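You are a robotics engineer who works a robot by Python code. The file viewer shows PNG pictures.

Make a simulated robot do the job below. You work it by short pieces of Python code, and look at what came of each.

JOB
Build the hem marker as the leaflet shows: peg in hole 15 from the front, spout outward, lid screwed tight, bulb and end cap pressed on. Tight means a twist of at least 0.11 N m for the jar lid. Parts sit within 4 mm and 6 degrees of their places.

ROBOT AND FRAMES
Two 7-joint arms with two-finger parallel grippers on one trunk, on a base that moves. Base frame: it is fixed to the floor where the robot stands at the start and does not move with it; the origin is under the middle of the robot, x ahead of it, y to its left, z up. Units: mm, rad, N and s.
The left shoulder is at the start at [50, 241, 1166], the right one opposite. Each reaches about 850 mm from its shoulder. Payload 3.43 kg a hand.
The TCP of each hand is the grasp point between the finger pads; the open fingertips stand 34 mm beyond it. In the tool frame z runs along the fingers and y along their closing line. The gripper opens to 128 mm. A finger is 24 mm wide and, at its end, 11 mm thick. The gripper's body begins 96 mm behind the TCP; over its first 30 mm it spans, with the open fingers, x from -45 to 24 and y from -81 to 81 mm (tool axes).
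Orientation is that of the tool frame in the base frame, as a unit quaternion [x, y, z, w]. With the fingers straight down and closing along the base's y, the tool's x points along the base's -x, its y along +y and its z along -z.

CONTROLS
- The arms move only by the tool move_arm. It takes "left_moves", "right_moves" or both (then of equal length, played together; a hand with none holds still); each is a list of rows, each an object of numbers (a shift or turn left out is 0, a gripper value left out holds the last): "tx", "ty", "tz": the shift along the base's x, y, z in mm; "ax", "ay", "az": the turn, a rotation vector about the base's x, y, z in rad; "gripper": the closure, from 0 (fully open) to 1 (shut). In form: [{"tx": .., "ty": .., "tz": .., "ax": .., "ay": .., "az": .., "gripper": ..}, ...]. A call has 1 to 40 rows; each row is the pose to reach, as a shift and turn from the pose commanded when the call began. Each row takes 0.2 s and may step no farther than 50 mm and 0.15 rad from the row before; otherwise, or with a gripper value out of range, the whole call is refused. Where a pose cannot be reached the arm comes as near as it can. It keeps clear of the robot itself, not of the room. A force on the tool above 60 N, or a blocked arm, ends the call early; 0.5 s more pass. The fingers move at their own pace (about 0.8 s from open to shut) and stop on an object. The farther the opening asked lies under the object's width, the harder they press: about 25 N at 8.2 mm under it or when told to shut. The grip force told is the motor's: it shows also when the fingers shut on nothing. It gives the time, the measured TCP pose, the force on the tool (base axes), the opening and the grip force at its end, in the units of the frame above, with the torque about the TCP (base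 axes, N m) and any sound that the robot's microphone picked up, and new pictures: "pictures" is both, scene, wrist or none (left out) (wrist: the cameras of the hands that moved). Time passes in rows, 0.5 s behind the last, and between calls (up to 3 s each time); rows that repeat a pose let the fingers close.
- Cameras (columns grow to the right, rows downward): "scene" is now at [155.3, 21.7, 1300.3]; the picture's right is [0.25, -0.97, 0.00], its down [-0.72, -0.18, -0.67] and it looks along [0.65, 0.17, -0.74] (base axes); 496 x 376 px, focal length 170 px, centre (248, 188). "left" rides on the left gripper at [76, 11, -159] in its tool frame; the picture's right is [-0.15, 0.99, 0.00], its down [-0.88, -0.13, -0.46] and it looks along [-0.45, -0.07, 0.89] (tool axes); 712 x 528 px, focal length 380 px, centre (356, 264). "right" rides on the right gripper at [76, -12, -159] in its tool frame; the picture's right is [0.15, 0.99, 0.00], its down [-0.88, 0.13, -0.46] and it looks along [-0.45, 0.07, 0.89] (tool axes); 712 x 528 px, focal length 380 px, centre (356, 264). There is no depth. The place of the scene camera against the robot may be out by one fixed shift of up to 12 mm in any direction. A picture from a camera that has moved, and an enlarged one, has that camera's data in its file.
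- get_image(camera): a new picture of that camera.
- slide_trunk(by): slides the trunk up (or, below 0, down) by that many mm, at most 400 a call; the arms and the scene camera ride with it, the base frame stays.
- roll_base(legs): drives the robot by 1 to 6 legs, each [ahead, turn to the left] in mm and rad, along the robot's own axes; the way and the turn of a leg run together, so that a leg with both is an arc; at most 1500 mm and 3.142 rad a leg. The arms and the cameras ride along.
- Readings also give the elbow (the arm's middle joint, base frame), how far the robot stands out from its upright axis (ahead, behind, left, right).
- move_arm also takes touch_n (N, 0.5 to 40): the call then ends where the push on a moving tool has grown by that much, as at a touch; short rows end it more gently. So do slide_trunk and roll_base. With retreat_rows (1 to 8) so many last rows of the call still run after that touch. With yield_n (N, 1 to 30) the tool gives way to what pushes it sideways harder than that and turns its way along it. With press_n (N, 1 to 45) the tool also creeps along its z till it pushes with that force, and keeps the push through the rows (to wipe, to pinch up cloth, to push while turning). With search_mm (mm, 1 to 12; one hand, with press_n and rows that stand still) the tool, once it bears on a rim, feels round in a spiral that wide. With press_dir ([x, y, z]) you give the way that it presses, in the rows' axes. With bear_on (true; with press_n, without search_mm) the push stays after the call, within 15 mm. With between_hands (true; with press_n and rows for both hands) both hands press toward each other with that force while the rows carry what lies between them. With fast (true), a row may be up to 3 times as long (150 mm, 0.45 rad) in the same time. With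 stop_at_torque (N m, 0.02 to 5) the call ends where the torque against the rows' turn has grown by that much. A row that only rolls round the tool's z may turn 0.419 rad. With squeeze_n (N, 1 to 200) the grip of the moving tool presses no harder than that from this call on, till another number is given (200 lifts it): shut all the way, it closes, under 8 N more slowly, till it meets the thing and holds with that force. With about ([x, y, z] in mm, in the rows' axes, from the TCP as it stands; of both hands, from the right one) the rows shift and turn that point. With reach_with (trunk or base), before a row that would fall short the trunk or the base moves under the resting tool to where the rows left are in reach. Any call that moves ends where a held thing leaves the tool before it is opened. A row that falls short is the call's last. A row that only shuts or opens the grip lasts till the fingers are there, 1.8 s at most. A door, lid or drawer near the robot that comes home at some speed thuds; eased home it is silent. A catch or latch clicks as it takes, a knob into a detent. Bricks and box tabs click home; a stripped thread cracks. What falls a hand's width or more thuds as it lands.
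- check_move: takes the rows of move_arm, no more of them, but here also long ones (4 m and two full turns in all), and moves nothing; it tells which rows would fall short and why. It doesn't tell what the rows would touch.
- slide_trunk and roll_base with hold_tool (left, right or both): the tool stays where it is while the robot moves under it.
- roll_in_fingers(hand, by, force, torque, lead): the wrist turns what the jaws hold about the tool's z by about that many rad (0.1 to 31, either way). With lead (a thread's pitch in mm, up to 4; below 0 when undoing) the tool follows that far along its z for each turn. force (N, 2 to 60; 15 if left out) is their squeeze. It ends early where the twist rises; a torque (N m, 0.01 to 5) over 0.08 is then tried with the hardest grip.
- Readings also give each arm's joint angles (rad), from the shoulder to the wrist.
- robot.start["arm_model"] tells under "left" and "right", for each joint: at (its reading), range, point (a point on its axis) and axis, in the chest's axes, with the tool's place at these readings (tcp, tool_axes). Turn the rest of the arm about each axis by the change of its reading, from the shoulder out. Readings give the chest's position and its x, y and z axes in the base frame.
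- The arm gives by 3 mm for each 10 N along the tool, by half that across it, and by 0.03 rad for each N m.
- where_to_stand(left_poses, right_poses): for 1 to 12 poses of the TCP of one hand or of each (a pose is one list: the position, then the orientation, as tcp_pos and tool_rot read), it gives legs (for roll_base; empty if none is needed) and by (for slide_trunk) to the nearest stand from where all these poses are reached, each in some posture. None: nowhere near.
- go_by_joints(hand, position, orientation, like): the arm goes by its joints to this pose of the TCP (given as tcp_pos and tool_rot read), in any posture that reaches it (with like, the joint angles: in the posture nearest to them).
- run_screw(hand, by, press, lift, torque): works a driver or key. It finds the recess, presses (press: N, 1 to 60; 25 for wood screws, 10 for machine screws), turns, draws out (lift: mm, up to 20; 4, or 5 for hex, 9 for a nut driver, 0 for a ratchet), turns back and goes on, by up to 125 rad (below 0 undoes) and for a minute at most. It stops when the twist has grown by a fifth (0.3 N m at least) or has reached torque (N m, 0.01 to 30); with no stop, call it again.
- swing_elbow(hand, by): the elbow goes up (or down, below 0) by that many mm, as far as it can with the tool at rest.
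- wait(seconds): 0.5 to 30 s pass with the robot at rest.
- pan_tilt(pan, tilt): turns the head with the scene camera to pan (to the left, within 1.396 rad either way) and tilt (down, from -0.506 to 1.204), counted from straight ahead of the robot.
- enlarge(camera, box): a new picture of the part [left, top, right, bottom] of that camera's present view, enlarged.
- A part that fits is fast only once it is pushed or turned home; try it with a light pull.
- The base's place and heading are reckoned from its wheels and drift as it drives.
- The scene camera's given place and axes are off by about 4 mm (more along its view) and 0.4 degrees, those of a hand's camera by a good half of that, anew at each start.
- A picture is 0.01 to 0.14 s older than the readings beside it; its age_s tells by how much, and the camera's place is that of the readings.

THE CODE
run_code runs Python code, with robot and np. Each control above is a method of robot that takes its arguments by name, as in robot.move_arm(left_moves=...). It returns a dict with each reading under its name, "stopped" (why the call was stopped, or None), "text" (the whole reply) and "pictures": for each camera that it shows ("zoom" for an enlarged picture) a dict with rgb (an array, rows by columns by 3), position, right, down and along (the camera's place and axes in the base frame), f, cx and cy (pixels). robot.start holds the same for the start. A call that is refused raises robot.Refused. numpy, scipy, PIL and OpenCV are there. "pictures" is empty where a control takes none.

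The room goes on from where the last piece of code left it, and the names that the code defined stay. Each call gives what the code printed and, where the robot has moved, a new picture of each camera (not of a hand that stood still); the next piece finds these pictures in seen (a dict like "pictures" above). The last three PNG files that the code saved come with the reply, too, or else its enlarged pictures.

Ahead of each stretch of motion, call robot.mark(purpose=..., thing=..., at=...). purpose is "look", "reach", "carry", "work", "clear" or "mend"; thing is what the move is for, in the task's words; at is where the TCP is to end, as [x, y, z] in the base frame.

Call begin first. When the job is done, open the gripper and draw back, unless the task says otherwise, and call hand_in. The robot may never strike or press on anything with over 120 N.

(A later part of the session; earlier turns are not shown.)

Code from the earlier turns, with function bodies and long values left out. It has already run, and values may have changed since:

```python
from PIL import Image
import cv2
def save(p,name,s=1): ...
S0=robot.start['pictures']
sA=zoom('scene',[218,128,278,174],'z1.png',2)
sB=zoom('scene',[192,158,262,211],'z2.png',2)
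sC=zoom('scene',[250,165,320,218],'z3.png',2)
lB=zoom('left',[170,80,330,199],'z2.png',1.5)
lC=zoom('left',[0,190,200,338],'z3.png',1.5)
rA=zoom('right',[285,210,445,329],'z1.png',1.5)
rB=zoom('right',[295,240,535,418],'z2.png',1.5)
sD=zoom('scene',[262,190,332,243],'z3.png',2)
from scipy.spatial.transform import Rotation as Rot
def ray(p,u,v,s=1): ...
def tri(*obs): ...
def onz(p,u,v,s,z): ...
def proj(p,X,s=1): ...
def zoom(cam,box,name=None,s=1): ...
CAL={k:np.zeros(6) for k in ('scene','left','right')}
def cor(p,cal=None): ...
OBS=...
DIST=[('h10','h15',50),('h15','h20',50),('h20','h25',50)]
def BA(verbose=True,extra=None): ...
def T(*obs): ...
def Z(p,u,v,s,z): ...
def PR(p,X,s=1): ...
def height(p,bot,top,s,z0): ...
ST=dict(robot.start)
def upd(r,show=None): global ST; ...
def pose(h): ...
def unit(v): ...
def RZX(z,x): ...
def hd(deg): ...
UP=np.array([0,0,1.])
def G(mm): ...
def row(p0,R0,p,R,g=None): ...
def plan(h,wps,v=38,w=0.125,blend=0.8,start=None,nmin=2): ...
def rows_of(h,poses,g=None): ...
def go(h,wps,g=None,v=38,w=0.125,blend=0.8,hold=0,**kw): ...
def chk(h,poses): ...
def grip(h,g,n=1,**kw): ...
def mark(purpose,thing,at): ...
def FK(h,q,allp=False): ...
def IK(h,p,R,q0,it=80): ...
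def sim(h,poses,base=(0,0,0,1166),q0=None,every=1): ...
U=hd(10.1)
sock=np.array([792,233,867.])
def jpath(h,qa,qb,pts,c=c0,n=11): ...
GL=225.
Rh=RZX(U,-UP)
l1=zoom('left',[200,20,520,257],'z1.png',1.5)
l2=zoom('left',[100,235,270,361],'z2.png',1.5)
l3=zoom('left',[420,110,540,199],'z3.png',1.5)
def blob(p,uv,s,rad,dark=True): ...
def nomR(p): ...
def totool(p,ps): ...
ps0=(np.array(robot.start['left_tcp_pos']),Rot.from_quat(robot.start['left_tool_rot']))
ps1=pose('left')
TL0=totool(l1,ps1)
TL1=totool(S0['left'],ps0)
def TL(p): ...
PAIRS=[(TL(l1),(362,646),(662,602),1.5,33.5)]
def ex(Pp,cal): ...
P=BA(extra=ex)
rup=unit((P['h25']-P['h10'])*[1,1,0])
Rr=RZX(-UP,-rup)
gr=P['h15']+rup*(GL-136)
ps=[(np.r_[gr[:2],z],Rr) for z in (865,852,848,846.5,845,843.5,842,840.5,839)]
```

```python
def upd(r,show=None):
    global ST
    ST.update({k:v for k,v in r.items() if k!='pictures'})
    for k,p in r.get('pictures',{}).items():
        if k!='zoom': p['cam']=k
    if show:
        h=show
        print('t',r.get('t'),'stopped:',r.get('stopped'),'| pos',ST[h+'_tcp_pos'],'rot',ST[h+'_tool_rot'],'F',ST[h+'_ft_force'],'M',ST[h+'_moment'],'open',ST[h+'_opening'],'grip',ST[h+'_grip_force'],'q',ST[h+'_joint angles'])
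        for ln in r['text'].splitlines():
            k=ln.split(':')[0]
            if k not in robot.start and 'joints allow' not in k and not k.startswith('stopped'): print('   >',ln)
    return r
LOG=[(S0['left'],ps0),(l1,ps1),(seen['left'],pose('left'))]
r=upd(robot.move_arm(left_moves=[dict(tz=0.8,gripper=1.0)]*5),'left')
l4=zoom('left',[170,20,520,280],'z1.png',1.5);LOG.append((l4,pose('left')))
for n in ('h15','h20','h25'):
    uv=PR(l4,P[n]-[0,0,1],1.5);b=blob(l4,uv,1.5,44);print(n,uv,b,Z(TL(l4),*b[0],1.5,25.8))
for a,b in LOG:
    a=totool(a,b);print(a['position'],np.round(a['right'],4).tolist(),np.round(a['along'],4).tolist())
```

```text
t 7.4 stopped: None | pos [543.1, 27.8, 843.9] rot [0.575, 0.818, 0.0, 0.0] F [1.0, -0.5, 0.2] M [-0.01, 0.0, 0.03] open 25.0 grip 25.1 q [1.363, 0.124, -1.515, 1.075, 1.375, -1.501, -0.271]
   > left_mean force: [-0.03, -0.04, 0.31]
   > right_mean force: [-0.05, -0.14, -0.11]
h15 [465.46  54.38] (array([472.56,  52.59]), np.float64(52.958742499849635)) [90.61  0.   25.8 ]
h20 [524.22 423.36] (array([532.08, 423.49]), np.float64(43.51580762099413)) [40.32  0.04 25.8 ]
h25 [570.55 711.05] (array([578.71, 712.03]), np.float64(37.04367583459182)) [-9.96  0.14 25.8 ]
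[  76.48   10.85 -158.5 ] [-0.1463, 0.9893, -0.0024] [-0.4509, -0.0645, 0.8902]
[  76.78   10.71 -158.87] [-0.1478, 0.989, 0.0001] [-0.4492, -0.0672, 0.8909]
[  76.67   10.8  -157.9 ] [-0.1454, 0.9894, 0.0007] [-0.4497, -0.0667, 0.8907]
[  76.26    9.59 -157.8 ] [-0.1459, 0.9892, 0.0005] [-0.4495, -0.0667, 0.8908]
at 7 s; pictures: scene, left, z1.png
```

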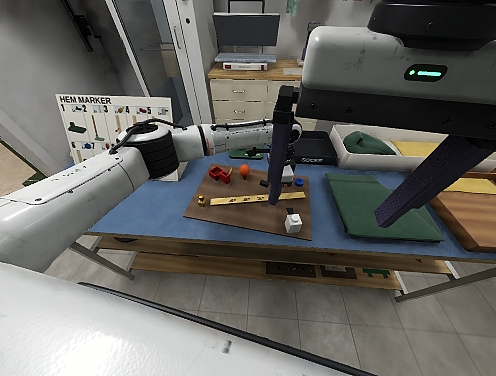

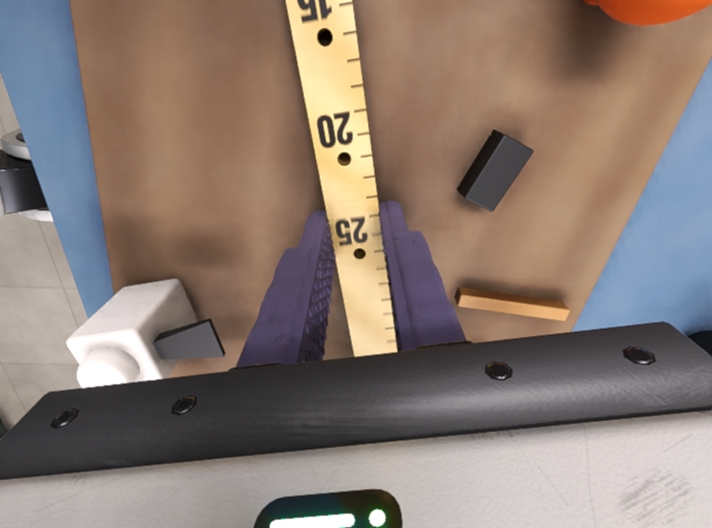

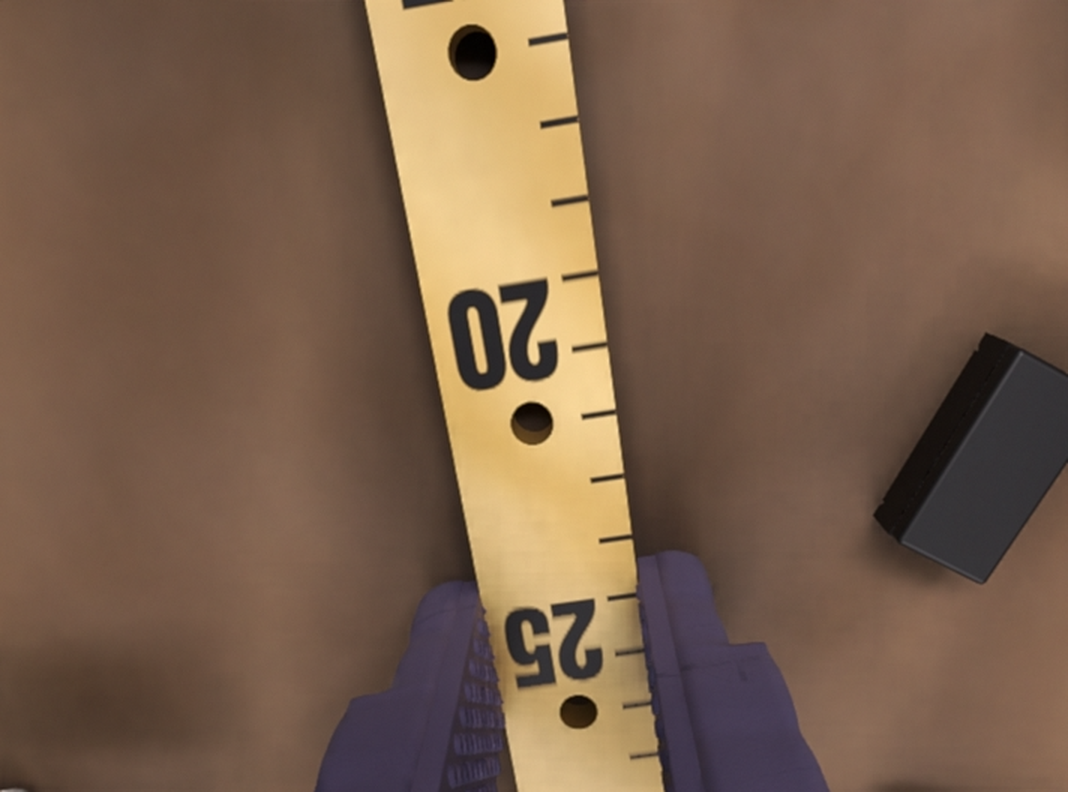

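```python
p0,R0=pose('left')
ab=sock-U*30+UP*(GL+18)
pB=plan('left',[(p0+[0,0,110],Rr),(ab+[-15,0,30],Rh),(ab,Rh)])
camT=cor(TL(S0['left']))
def inL(ps,X): return proj(camT,ps[1].inv().apply(np.array(X)-ps[0]))
for i,(p,R) in enumerate(pB): print(i,p,p+R.apply([GL,0,31]),inL((p,R),sock))
```

```text
0 [543.1   27.8  863.81] [466.94 239.52 832.81] [1401.26 -238.27]
1 [543.26  27.95 899.71] [467.   239.61 868.49] [1152.74 -164.03]
2 [544.88  29.55 932.57] [467.22 240.33 899.04] [ 997.78 -111.57]
3 [551.04  35.57 956.08] [468.24 242.78 913.73] [886.21 -61.33]
4 [561.66  45.96 970.37] [471.17 246.09 912.54] [797.28 -16.52]
5 [573.7   57.73 981.75] [476.42 248.55 906.17] [724.82  14.76]
6 [585.87  69.64 992.84] [483.94 249.77 899.31] [664.79  33.43]
7 [ 598.04   81.55 1003.93] [493.73 249.87 892.7 ] [613.76  42.53]
8 [ 610.21   93.46 1015.02] [505.82 249.02 886.6 ] [569.33  44.13]
9 [ 622.39  105.37 1026.1 ] [520.23 247.39 881.26] [529.8   39.39]
10 [ 634.56  117.28 1037.19] [536.91 245.17 876.9 ] [493.94  28.87]
11 [ 646.74  129.19 1048.27] [555.81 242.58 873.74] [460.8   12.63]
12 [ 658.91  141.1  1059.36] [576.82 239.81 872.  ] [429.6   -9.78]
13 [ 671.09  153.01 1070.45] [599.82 237.07 871.84] [399.7  -39.42]
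14 [ 683.26  164.92 1081.53] [624.67 234.56 873.44] [370.47 -78.18]
15 [ 695.43  176.83 1092.62] [651.17 232.51 876.92] [ 341.26 -129.32]
16 [ 707.61  188.74 1103.7 ] [679.13 231.09 882.39] [ 311.26 -198.57]
17 [ 719.79  200.65 1114.75] [708.31 230.5  889.89] [ 279.36 -296.56]
18 [ 732.05  212.28 1124.84] [738.16 230.9  898.57] [ 244.74 -439.97]
19 [ 744.99  221.92 1127.63] [766.22 232.07 901.73] [ 214.84 -609.8 ]
20 [ 756.45  226.36 1117.94] [784.76 232.88 892.68] [ 208.98 -674.61]
21 [ 762.46  227.74 1110.  ] [792.98 233.18 885.  ] [ 212.19 -674.25]
at 7 s; pictures: none, as the robot has not moved
```

```python
mark('carry','ruler',sock-U*30+UP*(GL-48))
mid=(pB[10][0]+[0,0,8],pB[10][1])
r=go('left',[(p0+[0,0,110],Rr),mid])
l5=zoom('left',[410,0,610,148],'z1.png',1.5);LOG.append((l5,pose('left')))
l6=zoom('left',[170,20,520,280])
for uv in [(472.56,52.59),(532.08,423.49),(578.71,712.03)]: print(blob(l6,uv,1.5,44))
print(PR(l5,sock,1.5))
```

```text
t 10.4 stopped: None | pos [632.0, 118.9, 1044.9] rot [0.327, 0.872, 0.031, 0.363] F [-0.3, 0.8, -0.5] M [-0.06, -0.03, 0.04] open 25.0 grip 24.9 q [1.508, 0.62, -1.321, 1.674, 1.018, -1.25, 0.358]
(array([472.88,  52.61]), np.float64(53.976757852248184))
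(array([532.15, 423.63]), np.float64(44.039324887171425))
(array([578.75, 711.81]), np.float64(37.04367583459182))
[415.44 146.68]
at 10 s; pictures: scene, left, z1.png
```

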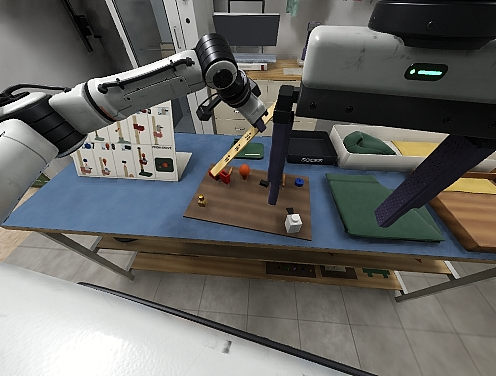

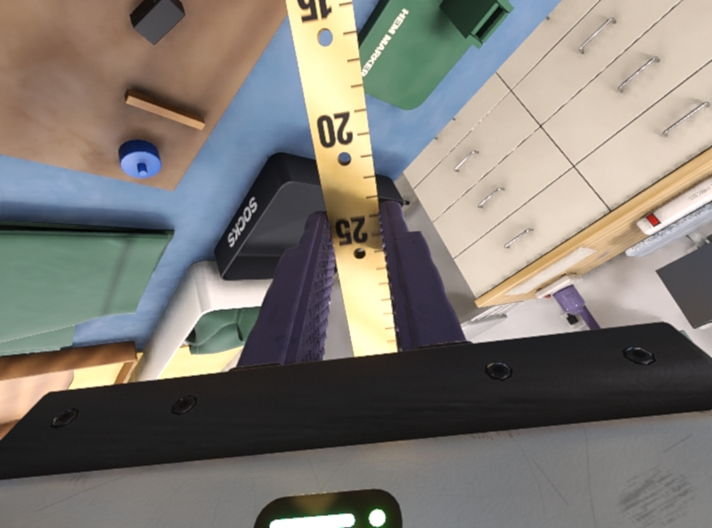

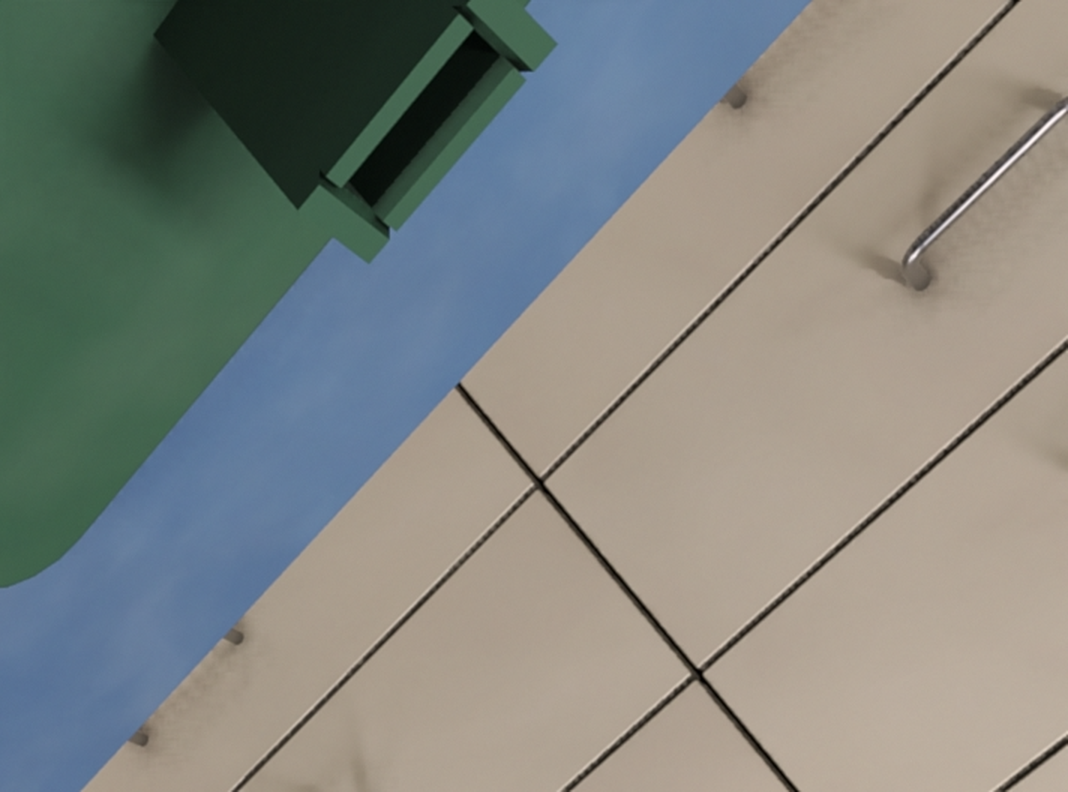

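```python
r=robot.get_image(camera='left');print(r['text']);print(r['pictures']['left']['position'],l5['position'],seen['left']['position'])
l7=zoom('left',[60,0,320,193],'z1.png',1.5)
s7=zoom('scene',[195,110,295,186],'z2.png',2)
a=totool(*LOG[-1]);print(a['position'],np.round(a['right'],4).tolist(),np.round(a['along'],4).tolist())
for n in ('cap1','cap2','cap3','nip','stk'): print(n,PR(l7,P[n],1.5))
print(T((l5,299,209,1.5),(sA,398,215,2)),T((l5,369,264,1.5),(sA,406,171,2)),T((l5,557,44,1.5),(sA,270,166,2)),T((l5,155,36,1.5),(sA,402,364,2)))
```

```text
taken
[ 493.   202.8 1118.8] [ 493.   202.8 1118.8] [ 493.   202.8 1118.8]
[  77.09   11.2  -160.48] [-0.1465, 0.9893, -0.0011] [-0.4496, -0.0655, 0.8909]
cap1 [306.94 127.34]
cap2 [390.12 194.36]
cap3 [518.2   72.81]
nip [342.2  715.87]
stk [274.58 429.43]
(array([788.2 , 214.91, 863.59]), [0.91, 0.91]) (array([810.46, 218.7 , 863.4 ]), [0.84, 0.84]) (array([802.27, 256.18, 864.36]), [0.76, 0.76]) (array([786.89, 214.68, 815.4 ]), [0.82, 0.82])
at 10 s; pictures: z1.png, z2.png
```

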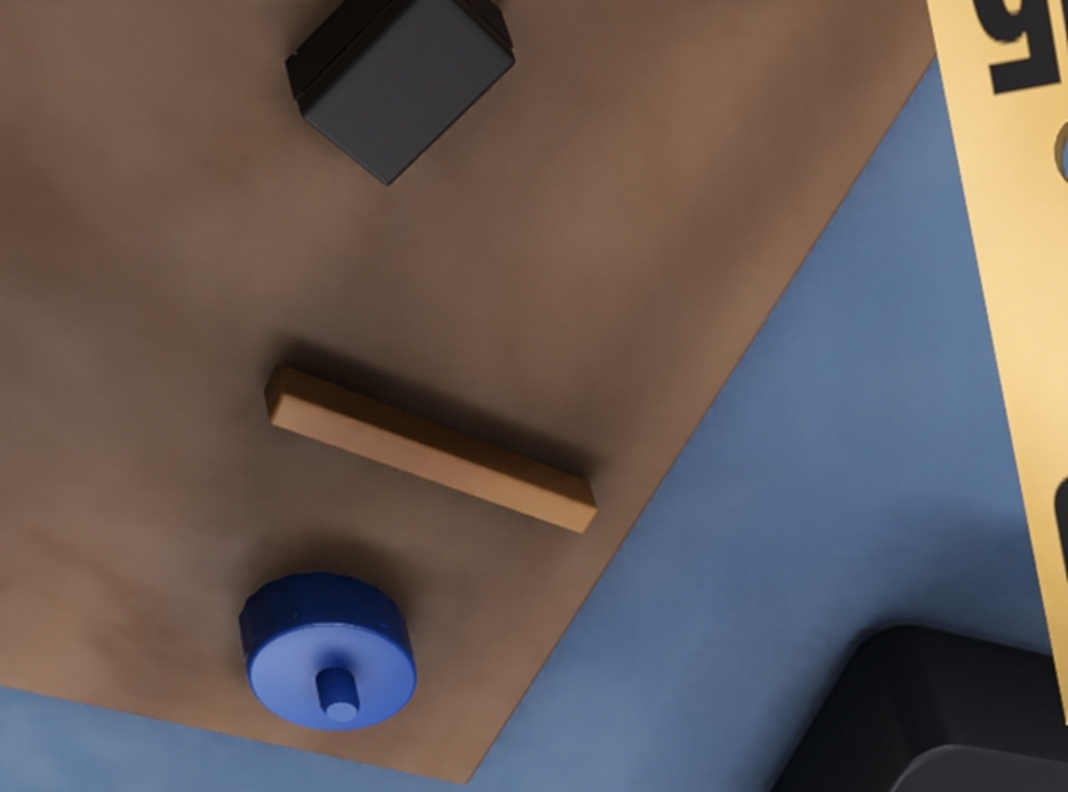

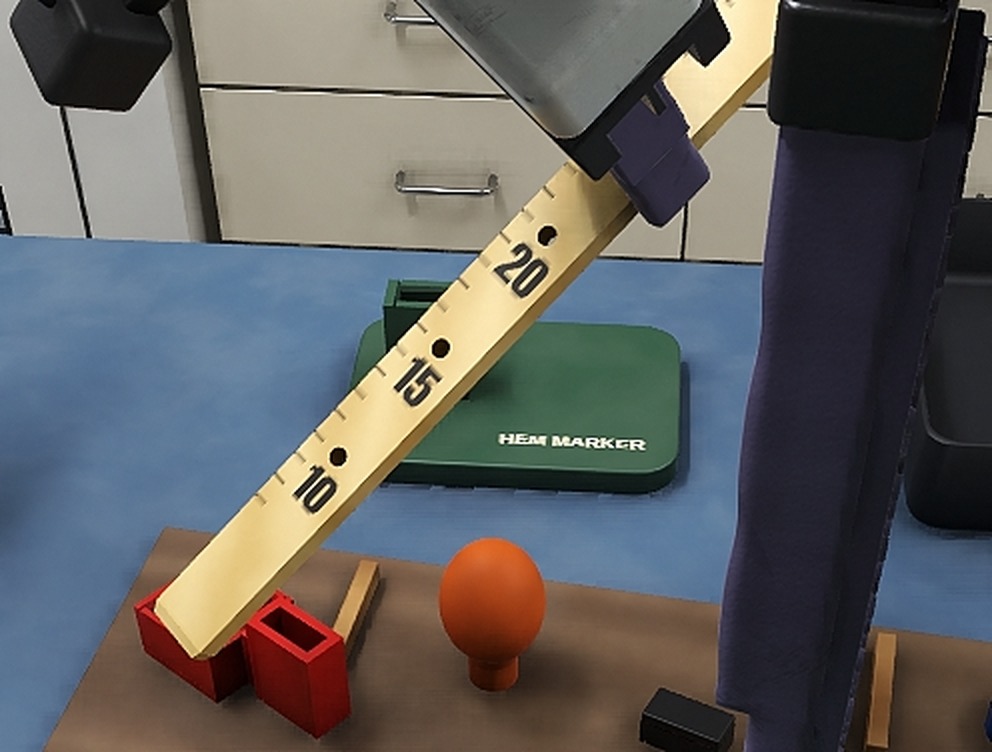

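```python
TT=[totool(a,b) for a,b in LOG]
mp=np.mean([t['position'] for t in TT],0);mR=Rot.from_matrix([nomR(t) for t in TT]).mean()
mp=np.array([76.4,10.9,-158.7])
def TL(p):
    q=dict(p);q['position']=mp;q['right'],q['down'],q['along']=mR.as_matrix().T;return q
def campose(p):
    R=Rot.from_matrix(nomR(p))*mR.inv();return p['position']-R.apply(mp),R
for a,b in LOG:
    c=campose(a);print(c[0],b[0],np.degrees((c[1]*b[1].inv()).as_rotvec()))
print(mid[0],np.degrees((c[1]*mid[1].inv()).as_rotvec()))
OBS['cap1'].append((l7,303,115,1.5));OBS['cap2'].append((l7,387,183,1.5));OBS['cap3'].append((l7,514,60,1.5));OBS['nip'].append((l7,342,711,1.5));OBS['stk'].append((l7,271,423,1.5))
OBS['kFR']=[(l5,299,209,1.5),(sA,398,215,2)];OBS['kBR']=[(l5,369,264,1.5),(sA,406,171,2)];OBS['kBL']=[(l5,557,44,1.5),(sA,270,166,2)];OBS['kFRb']=[(l5,155,36,1.5),(sA,402,364,2)]
OBS['bFR']=[(l7,467,782,1.5),(sC,835,169,2)]
OBS['m15']=[(l6,472.88,52.61,1.5),(s7,441,348,2)];OBS['m20']=[(l6,532.15,423.63,1.5),(s7,547,235.5,2)]
DIST.append(('m15','m20',50))
def ex2(Pp,cal):
    return np.r_[ex(Pp,cal),(Pp['sb'][2]-808.4)/0.6,(Pp['bFR'][2]-Pp['bFL'][2])/0.3,(Pp['kFR'][2]-Pp['kBR'][2])/0.1,(Pp['kBL'][2]-Pp['kBR'][2])/0.1,(Pp['kFR']-Pp['kFRb'])[:2]/0.1]
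P=BA(extra=ex2)
print((P['kFR']+P['kBL'])/2, np.degrees(np.arctan2(*(P['kBL']-P['kBR'])[1::-1])))
zs=P['kFR'][2];c4=[Z(sA,*uv,2,zs) for uv in [(261,209),(398,215),(406,171),(270,166)]];print(c4,np.mean(c4,0))
zf=P['kFRb'][2]
for a,b in [((sA,250,499,2,804.4),(sA,680,519,2,804.4)),((sA,420,231,2,zf),(sA,690,243,2,zf)),((l5,80,540,1.5,zf),(l5,331,240,1.5,zf))]:
    d=Z(*a)-Z(*b);print(Z(*a),np.degrees(np.arctan2(d[1],d[0])))
for z in (24,25,26): print([Z(TL(l6),*uv,1.5,z) for uv in [(472.88,52.61),(532.15,423.63),(578.75,711.81)]])
```

```text
[ 500.11  316.44 1046.17] [ 500.   316.2 1046.3] [ 0.1  -0.07  0.  ]
[540.59  27.81 879.55] [541.1  27.5 879.4] [ 0.01  0.03 -0.08]
[542.41  28.01 841.69] [542.7  27.8 842.5] [-0.01  0.07  0.06]
[541.79  27.23 842.98] [543.1  27.8 843.9] [0.   0.06 0.03]
[ 630.7   119.97 1045.86] [ 632.   118.9 1044.9] [ 0.03 -0.02  0.02]
[ 634.56  117.28 1045.19] [-0.09 -0.07 -0.05]
scene [-3.37 13.25  2.21] [-0.35 -0.13 -0.27] sd [1.43 1.48 0.79] [0.13 0.12 0.06]
left [ 0.32 -1.36  2.82] [ 0.23 -0.04 -0.26] sd [0.45 0.62 0.43] [0.1  0.08 0.06]
right [1.45 0.74 0.34] [-0.12  0.12  0.06] sd [1.36 1.31 1.06] [0.14 0.13 0.08]
h10 [492.84 159.2  817.28] [0.03, 0.08, 0.11] [0.43 0.39 0.56]
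h15 [509.94 112.34 817.3 ] [0.03, 0.1, 0.03, 0.06, 0.1] [0.38 0.4  0.6 ]
h20 [526.88  65.51 817.37] [0.08, 0.08, 0.05, 0.14, 0.06] [0.38 0.44 0.6 ]
h25 [543.96  18.64 817.28] [0.1, 0.09, 0.03, 0.13] [0.37 0.48 0.56]
st [564.15 214.87 849.32] [0.05, 0.14, 0.16] [0.6  0.4  0.67]
sb [564.3  215.21 807.58] [0.18, 0.38, 0.29] [0.54 0.42 0.56]
st2 [580.68 206.43 849.07] [0.25, 0.1, 0.19] [0.63 0.41 0.67]
bFL [669.65 323.51 807.32] [0.05, 0.05] [0.83 0.51 0.62]
bNR [ 412.05 -106.12  807.32] [0.09, 0.09] [0.49 0.66 0.68]
sp1 [485.35 -35.88 851.4 ] [0.01, 0.01] [1.6  0.6  2.34]
sp2 [478.38 -15.8  849.63] [0.08, 0.11, 0.1] [0.36 0.55 0.6 ]
pb2 [442.04 274.85 828.15] [0.06, 0.06] [0.49 0.41 0.89]
pb3 [466.4  252.66 828.95] [0.06, 0.06] [0.5  0.4  0.85]
cup1 [592.83 299.83 832.65] [0.17, 0.17] [0.79 0.46 0.91]
cup2 [632.37 279.42 833.29] [0.22, 0.22] [0.87 0.46 0.92]
cap1 [587.82  60.67 822.62] [0.02, 0.28, 0.12, 0.19, 0.21] [0.47 0.48 0.65]
stk [606.96  -2.11 816.15] [0.11, 0.42, 0.48, 0.2] [0.51 0.6  0.69]
stk2 [659.98 220.1  817.59] [0.02, 0.02] [0.87 0.47 0.89]
jar [437.93 -43.51 869.05] [0.12, 0.16, 0.06] [0.35 0.59 0.53]
cap2 [602.84  56.96 822.53] [0.27, 0.14, 0.18, 0.19] [0.52 0.53 0.74]
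cap3 [610.73  87.58 822.5 ] [0.08, 0.16, 0.21] [0.63 0.49 0.91]
cap4 [595.54  91.47 822.53] [0.15, 0.35, 0.22] [0.67 0.5  0.97]
peg [453.98 263.46 851.07] [0.12, 0.12] [0.49 0.4  0.86]
nip [638.73 -55.21 833.27] [0.18, 0.11, 0.26] [0.58 0.75 0.74]
kFR [783.82 215.06 864.68] [0.14, 0.14] [2.16 0.45 1.65]
kBR [805.5  218.87 864.68] [0.11, 0.11] [2.32 0.5  1.65]
kBL [798.46 256.12 864.69] [0.06, 0.06] [2.31 0.6  1.66]
kFRb [783.82 215.05 815.86] [0.02, 0.02] [2.16 0.45 1.92]
bFR [689.19 -92.79 807.08] [0.11, 0.11] [0.71 0.81 0.68]
m15 [600.53 168.93 970.84] [0.08, 0.08] [0.98 0.47 0.79]
m20 [ 626.67  139.52 1001.61] [0.0, 0.0] [0.96 0.51 0.68]
[791.14 235.59 864.69] 100.69919652646064
[array([777.29, 252.15, 864.68]), array([783.95, 214.97, 864.68]), array([805.67, 218.82, 864.68]), array([798.52, 256.3 , 864.68])] [791.36 235.56 864.68]
[727.7  243.36 804.4 ] 100.39061053376273
[850.52 228.2  815.86] 100.12655409717131
[865.21 149.06 815.86] -79.57420493518687
[array([90.56,  0.1 , 24.  ]), array([41.32,  0.32, 24.  ]), array([-7.78,  0.64, 24.  ])]
[array([90.64,  0.04, 25.  ]), array([41.13,  0.26, 25.  ]), array([-8.25,  0.58, 25.  ])]
[array([90.72, -0.02, 26.  ]), array([40.93,  0.2 , 26.  ]), array([-8.72,  0.52, 26.  ])]
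at 10 s; pictures: none, as the robot has not moved
```

```python
U=hd(10.3);V=hd(100.3);Rh=RZX(U,-UP)
sock=np.array([791.6,235.2,865.3])
rb=np.array([226.5,0,30.5])
ab=sock+UP*9-Rh.apply(rb)
r=go('left',[(ab+[-12,0,38],Rh),(ab,Rh)],hold=1,pictures='wrist')
print(ab,campose(r['pictures']['left'])[0],ST['chest position'])
s8=zoom('scene',[222,118,262,148],'z1.png',2)
s9=zoom('scene',[195,70,305,165],'z2.png',2)
print(s8['position'])
```

```text
t 13.3 stopped: None | pos [762.1, 229.0, 1101.4] rot [-0.065, 0.703, 0.064, 0.706] F [1.0, -0.3, -0.5] M [-0.02, 0.06, -0.03] open 25.0 grip 24.3 q [1.176, 0.543, -1.166, 1.424, -0.279, -0.976, 1.417]
[ 761.59  229.75 1100.8 ] [ 762.08  230.69 1099.32] [0.1, -0.8, 1166.3]
[ 155.4   21.7 1300.8]
at 13 s; pictures: scene, left, z1.png, z2.png
```

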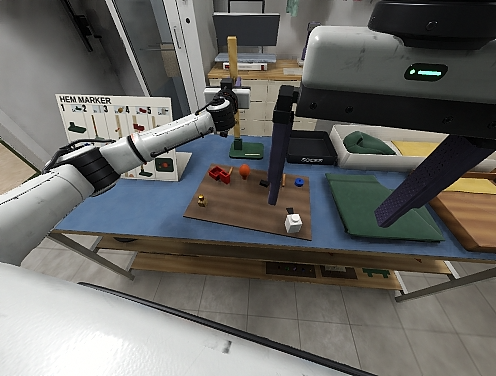

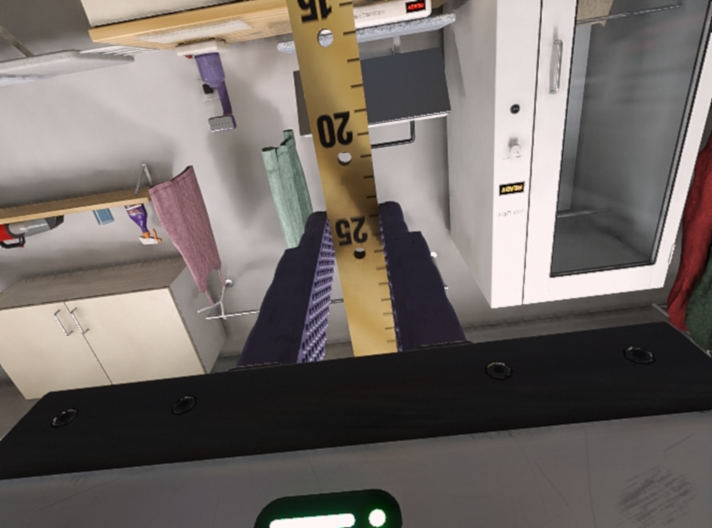

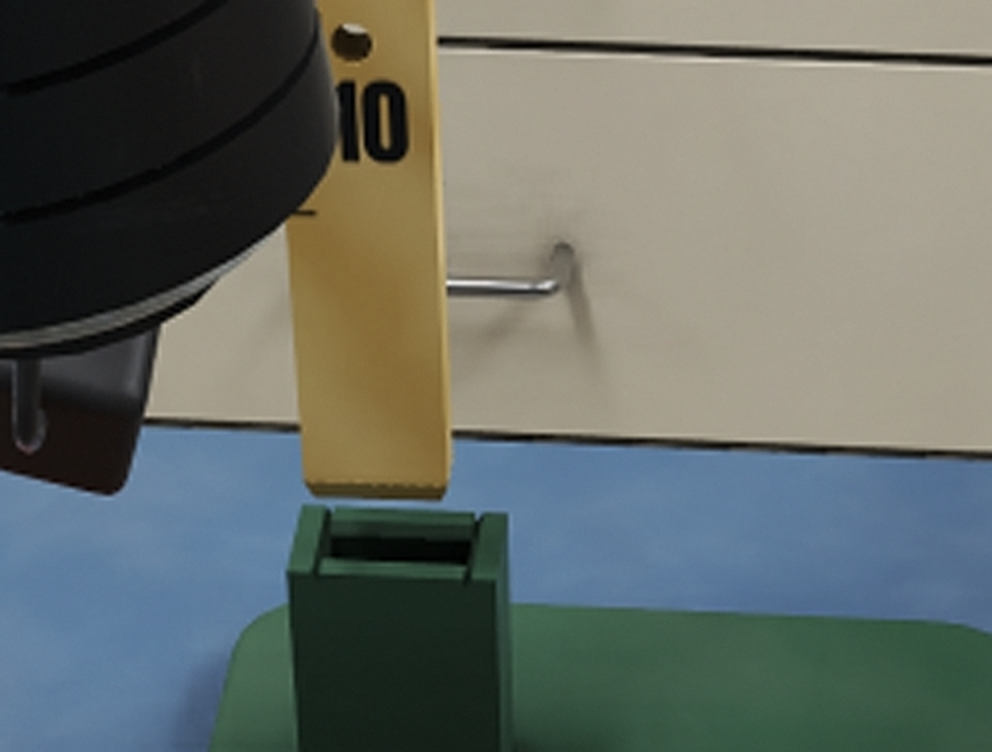

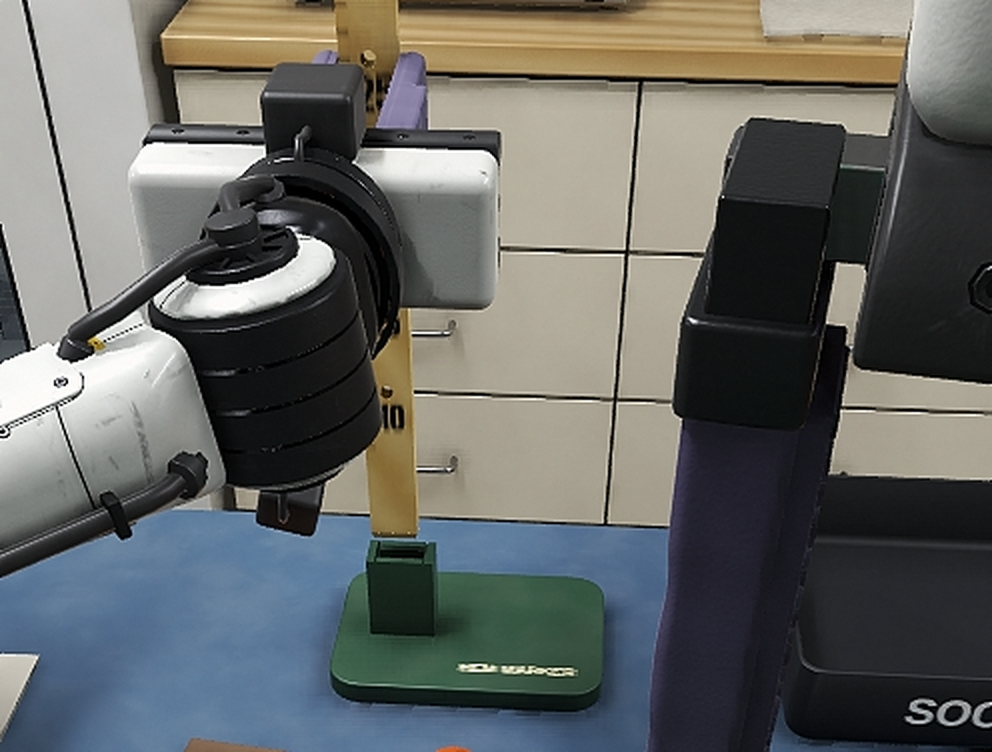

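```python
def onpl(p,u,v,s,n,d):
    c,dd=ray(cor(p),u,v,s);return c+dd*(d-c@n)/(dd@n)
def uvz(X): X=np.array(X);return np.array([X@U,X@V,X[2]])
cp=campose(seen['left']);print(np.degrees(uvz((cp[1]*Rh.inv()).as_rotvec())))
print('pred bottom',uvz(cp[0]+cp[1].apply(rb)),uvz(pose('left')[0]+pose('left')[1].apply(rb)),'sock',uvz(sock))
c4=[uvz(Z(s8,*uv,2,865)) for uv in [(287,571),(495,580),(508,514),(302,506)]];print(c4,np.mean(c4,0))
for uv in [(303,484),(447,488),(376,497),(351,42)]: print(uvz(onpl(s8,*uv,2,U,816.2)))
for uv in [(369,59),(337,0),(398,0)]: print(uvz(onpl(s9,*uv,2,U,816.2)))
print('pred h10,h25',uvz(cp[0]+cp[1].apply([140.6,0,25.7])),uvz(cp[0]+cp[1].apply([-9.2,0,25.7])))
```

```text
[-0.14 -0.32  0.15]
pred bottom [822.83  90.22 873.  ] [822.19  88.73 875.03] sock [820.9   89.87 865.3 ]
[array([809.51, 109.27, 865.  ]), array([809.46,  71.48, 865.  ]), array([831.26,  71.21, 865.  ]), array([831.06, 109.31, 865.  ])] [820.32  90.32 865.  ]
[816.2  106.41 878.73]
[816.2   80.42 879.13]
[816.2   93.32 876.71]
[816.2   93.57 961.11]
[ 816.2    93.64 1110.37]
[ 816.2   105.96 1131.75]
[ 816.2    80.01 1132.24]
pred h10,h25 [817.54  90.42 958.87] [ 816.7    90.8  1108.67]
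at 13 s; pictures: none, as the robot has not moved
```

```python
def rel(h,ds,g=None,rot=None,**kw):
    rows=[]
    for i,d in enumerate(ds):
        o=dict(tx=float(d[0]),ty=float(d[1]),tz=float(d[2]))
        if rot is not None:
            a=rot[i] if np.ndim(rot)==2 else rot
            o.update(ax=float(a[0]),ay=float(a[1]),az=float(a[2]))
        if g is not None:o['gripper']=float(g[i] if np.ndim(g) else g)
        rows.append(o)
    return upd(robot.move_arm(**{h+'_moves':rows},**kw),h)
c=-3.0*V-1.3*U
r=rel('left',[c-UP*z for z in (2,5,8,10,12,14,16,19,22,26)],touch_n=4,pictures='wrist')
s10=zoom('scene',[222,125,262,155],'z1.png',2)
print(uvz(campose(r['pictures']['left'])[0]),uvz(pose('left')[0]),uvz(ST['left_ft_force']),uvz(ST['left_moment']))
```

```text
t 15.5 stopped: stopped in row 8 (left hand): the force on the tool changed by as much as was asked; the commanded pose now lies on the row's line, as far along as the tool got | pos [762.4, 225.5, 1088.5] rot [-0.066, 0.702, 0.064, 0.706] F [-0.2, 0.2, 0.6] M [0.0, -0.04, -0.02] open 25.0 grip 24.7 q [1.148, 0.531, -1.164, 1.415, -0.316, -0.974, 1.438]
[ 788.16   85.86 1088.19] [ 790.43   85.55 1088.5 ] [-0.16  0.23  0.6 ] [-0.01 -0.04 -0.02]
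at 15 s; pictures: scene, left, z1.png
```

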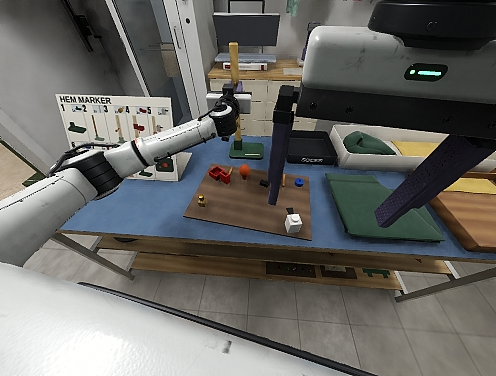

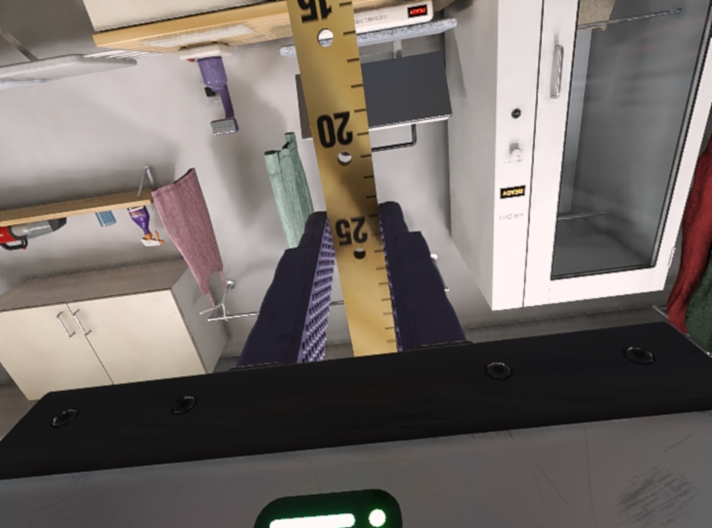

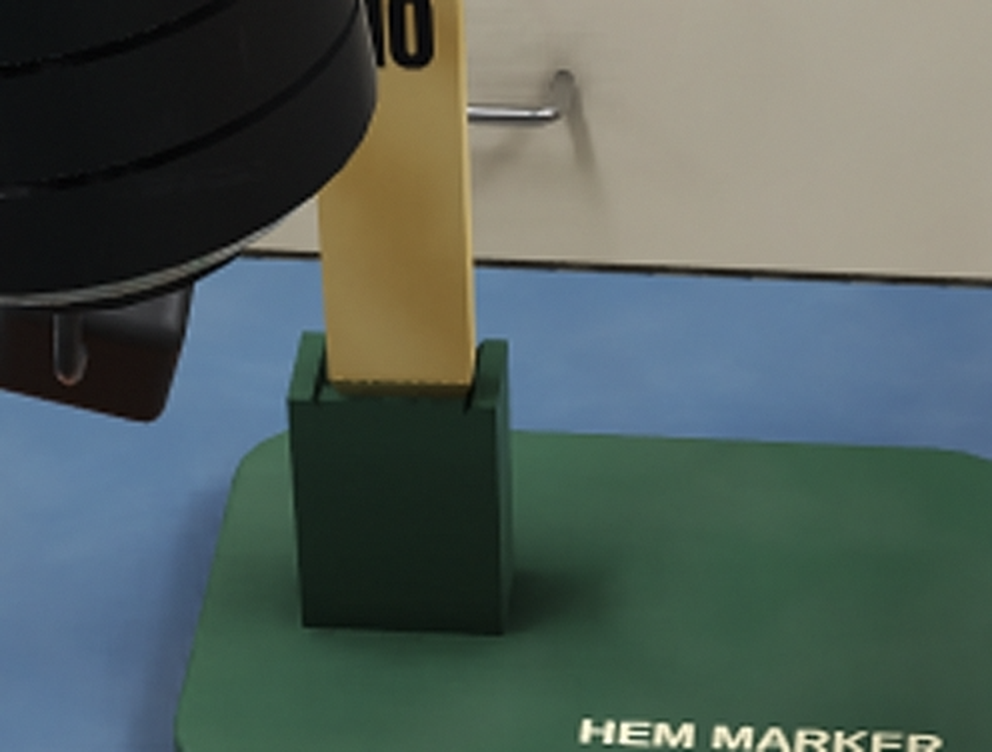

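```python
def enh(p,name,s=2,gam=0.6):
    a=(255*(p['rgb']/255.)**gam).astype(np.uint8);save(a,name,s)
s11=zoom('scene',[231,135,246,146.4]);enh(s11,'z1.png')
a=Image.fromarray((255*(s8['rgb']/255.)**.6).astype(np.uint8)).crop((112,213,298,354)).resize((992,752),Image.BICUBIC);a.save('z2.png')
l8=zoom('left',[170,20,520,280],'z3.png',1.5)
```

```text
at 15 s; pictures: z1.png, z2.png, z3.png
```

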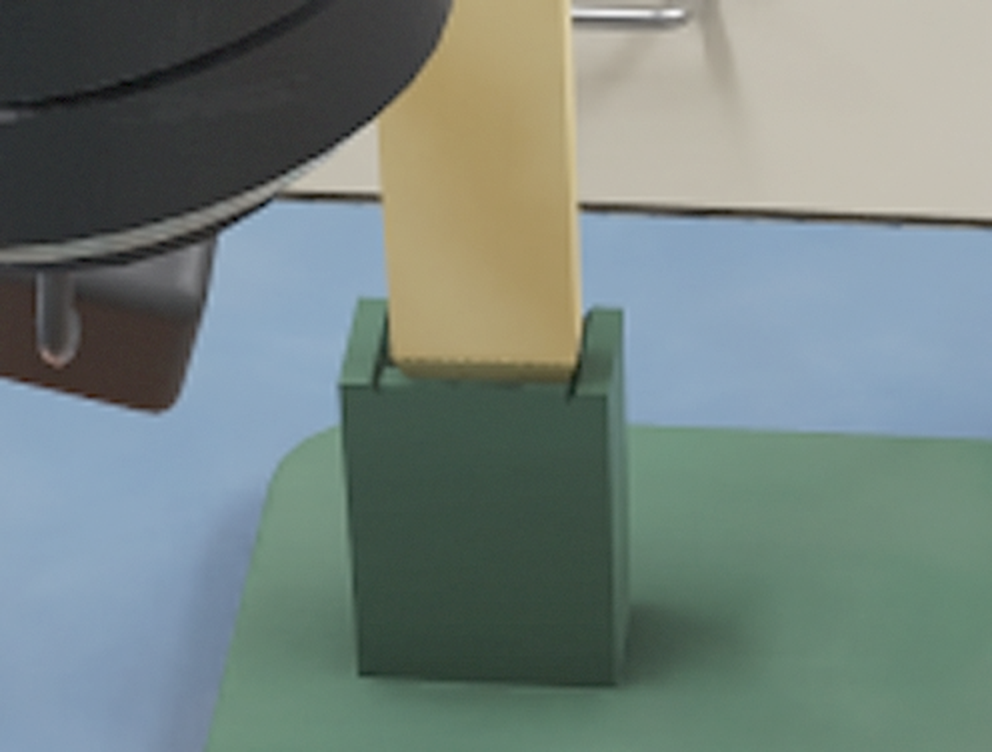

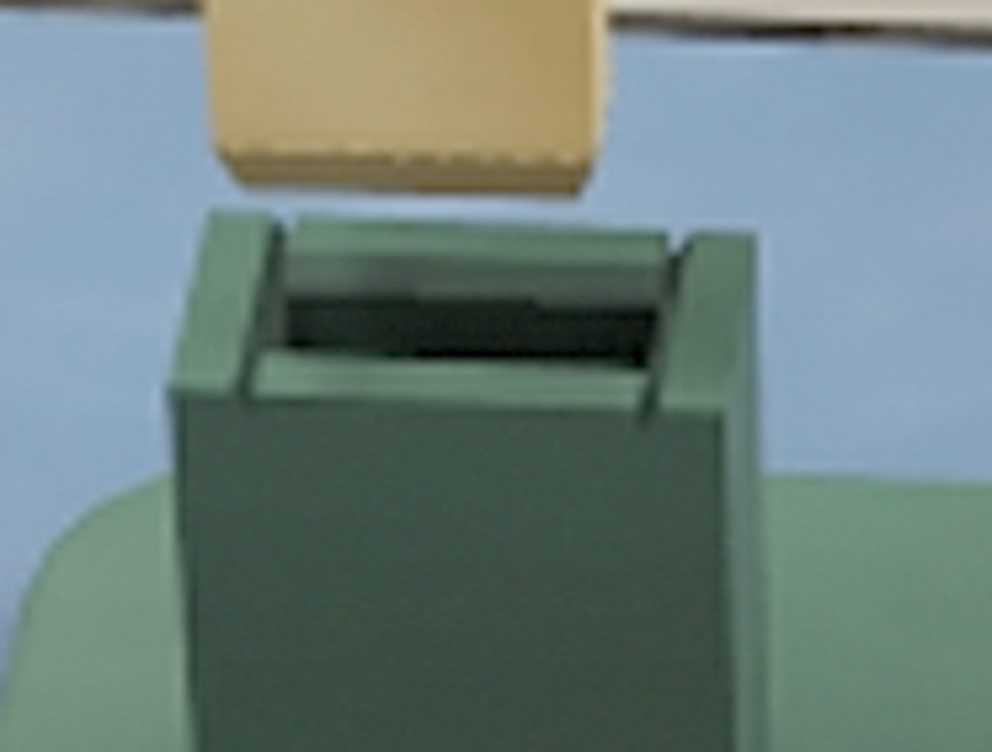

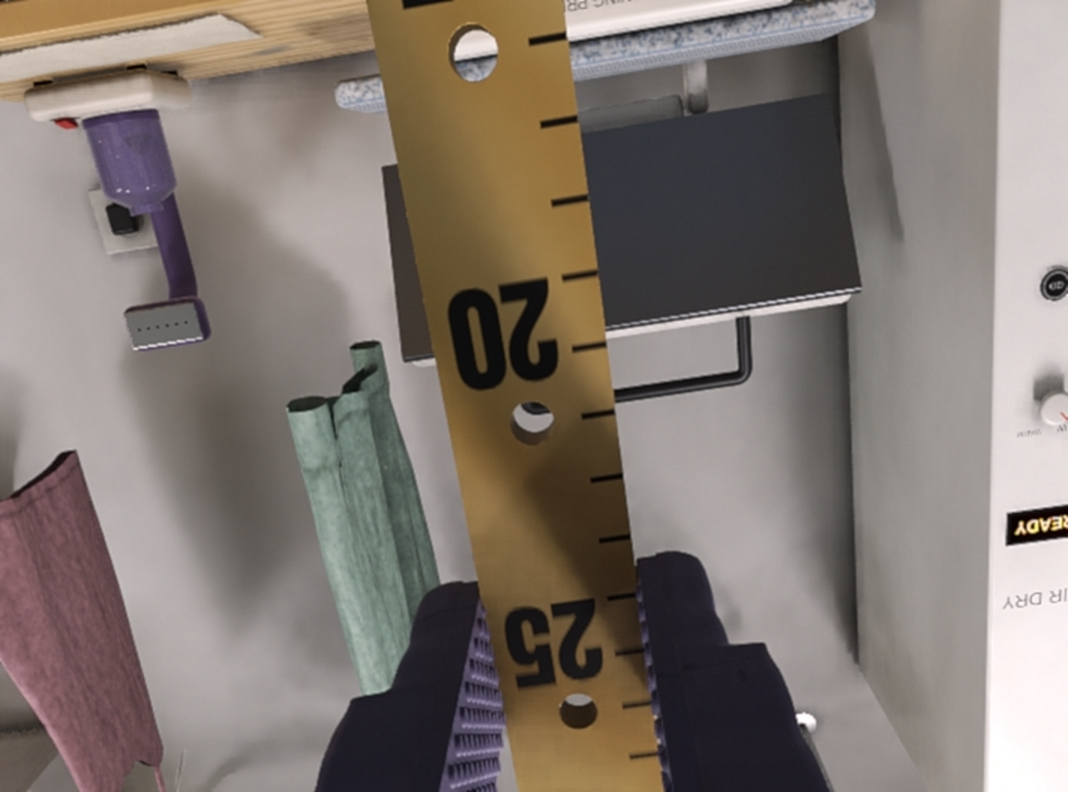

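```python
c=0.9*V+4.8*U
r=rel('left',[c*0.3+UP*1.2,c+UP*1.0]+[c-UP*z for z in (0,2,4,6,9,12,16,20)],touch_n=4,pictures='wrist')
s10=zoom('scene',[222,125,262,155]);enh(s10,'z1.png')
print(uvz(campose(r['pictures']['left'])[0]),uvz(pose('left')[0]),uvz(ST['left_ft_force']),uvz(ST['left_moment']))
```

```text
t 18.0 stopped: None | pos [766.7, 226.6, 1067.4] rot [-0.064, 0.702, 0.064, 0.706] F [0.0, -0.7, -0.6] M [0.06, 0.02, 0.0] open 25.0 grip 24.9 q [1.115, 0.513, -1.162, 1.372, -0.368, -0.944, 1.475]
[ 792.55   86.78 1066.22] [ 794.86   85.86 1067.4 ] [-0.13 -0.69 -0.6 ] [0.06 0.01 0.  ]
at 18 s; pictures: scene, left, z1.png
```

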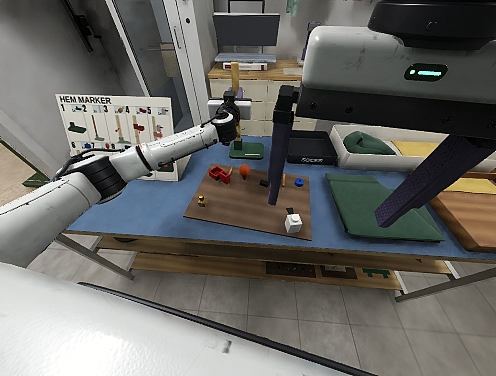

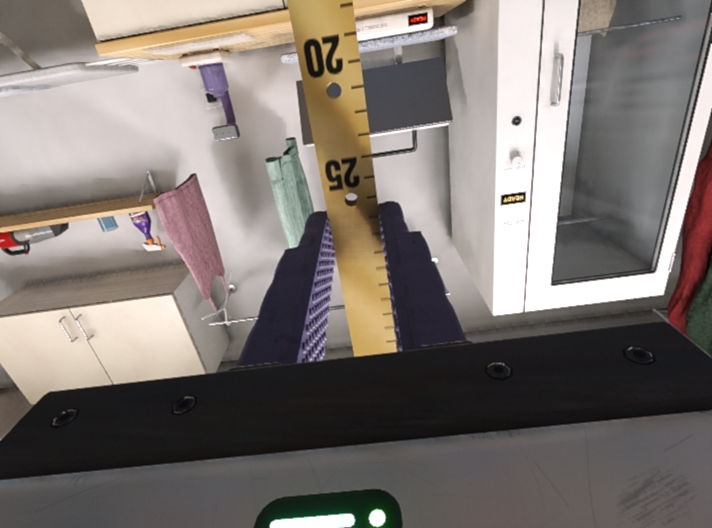

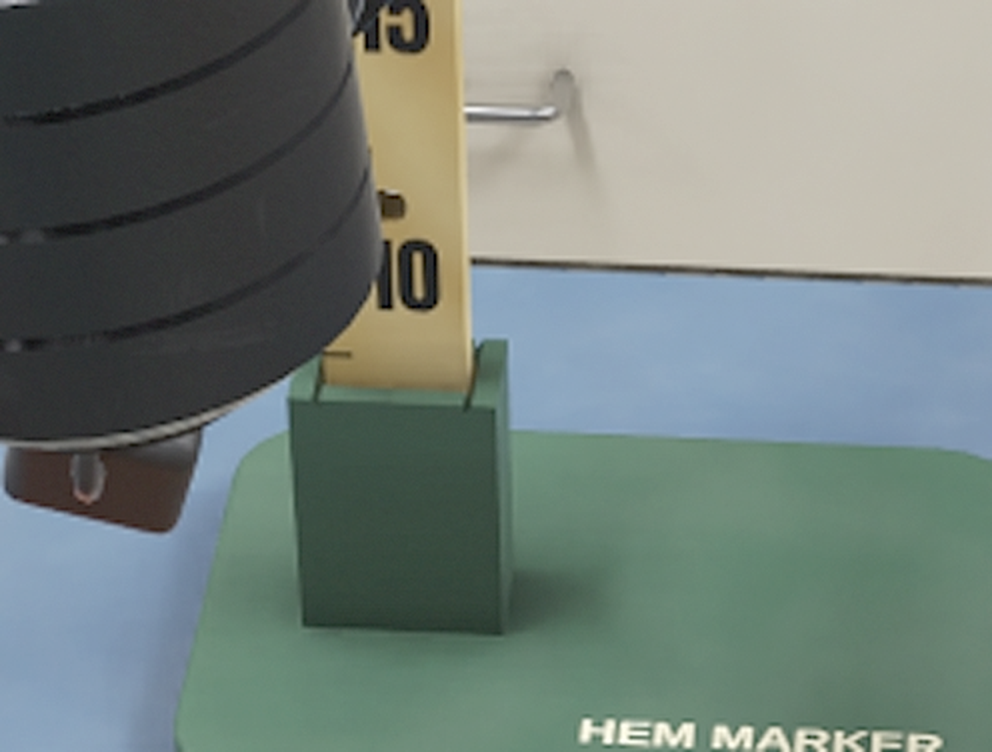

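```python
l9=zoom('left',[170,20,520,280],'z2.png',1.5)
print('h10',uvz(onpl(s10,387,205,2,U,815.6)))
print([Z(TL(seen['left']),*uv,1,25.7) for uv in [(334,90),(351,199)]])
mark('work','ruler',pose('left')[0]-UP*3)
r=rel('left',[-UP*z for z in (1,2,3,4,5,6,7)],touch_n=10,pictures='wrist')
s10=zoom('scene',[222,125,262,155]);enh(s10,'z1.png')
l10=zoom('left',[170,20,520,280],'z3.png',1.5)
print(uvz(campose(r['pictures']['left'])[0]),uvz(pose('left')[0]),uvz(ST['left_ft_force']),uvz(ST['left_moment']))
```

```text
h10 [815.6   90.24 900.6 ]
Traceback (most recent call last):
  File "code28", line 3, in <module>
    print([Z(TL(seen['left']),*uv,1,25.7) for uv in [(334,90),(351,199)]])
           ~^^^^^^^^^^^^^^^^^^^^^^^^^^^^^
  File "code8", line 71, in Z
    def Z(p,u,v,s,z): return onz(cor(p),u,v,s,z)
                                 ~~~^^^
  File "code8", line 13, in cor
    c=(cal or CAL)[p['cam']]
                   ~^^^^^^^
KeyError: 'cam'
at 18 s; pictures: z2.png
```

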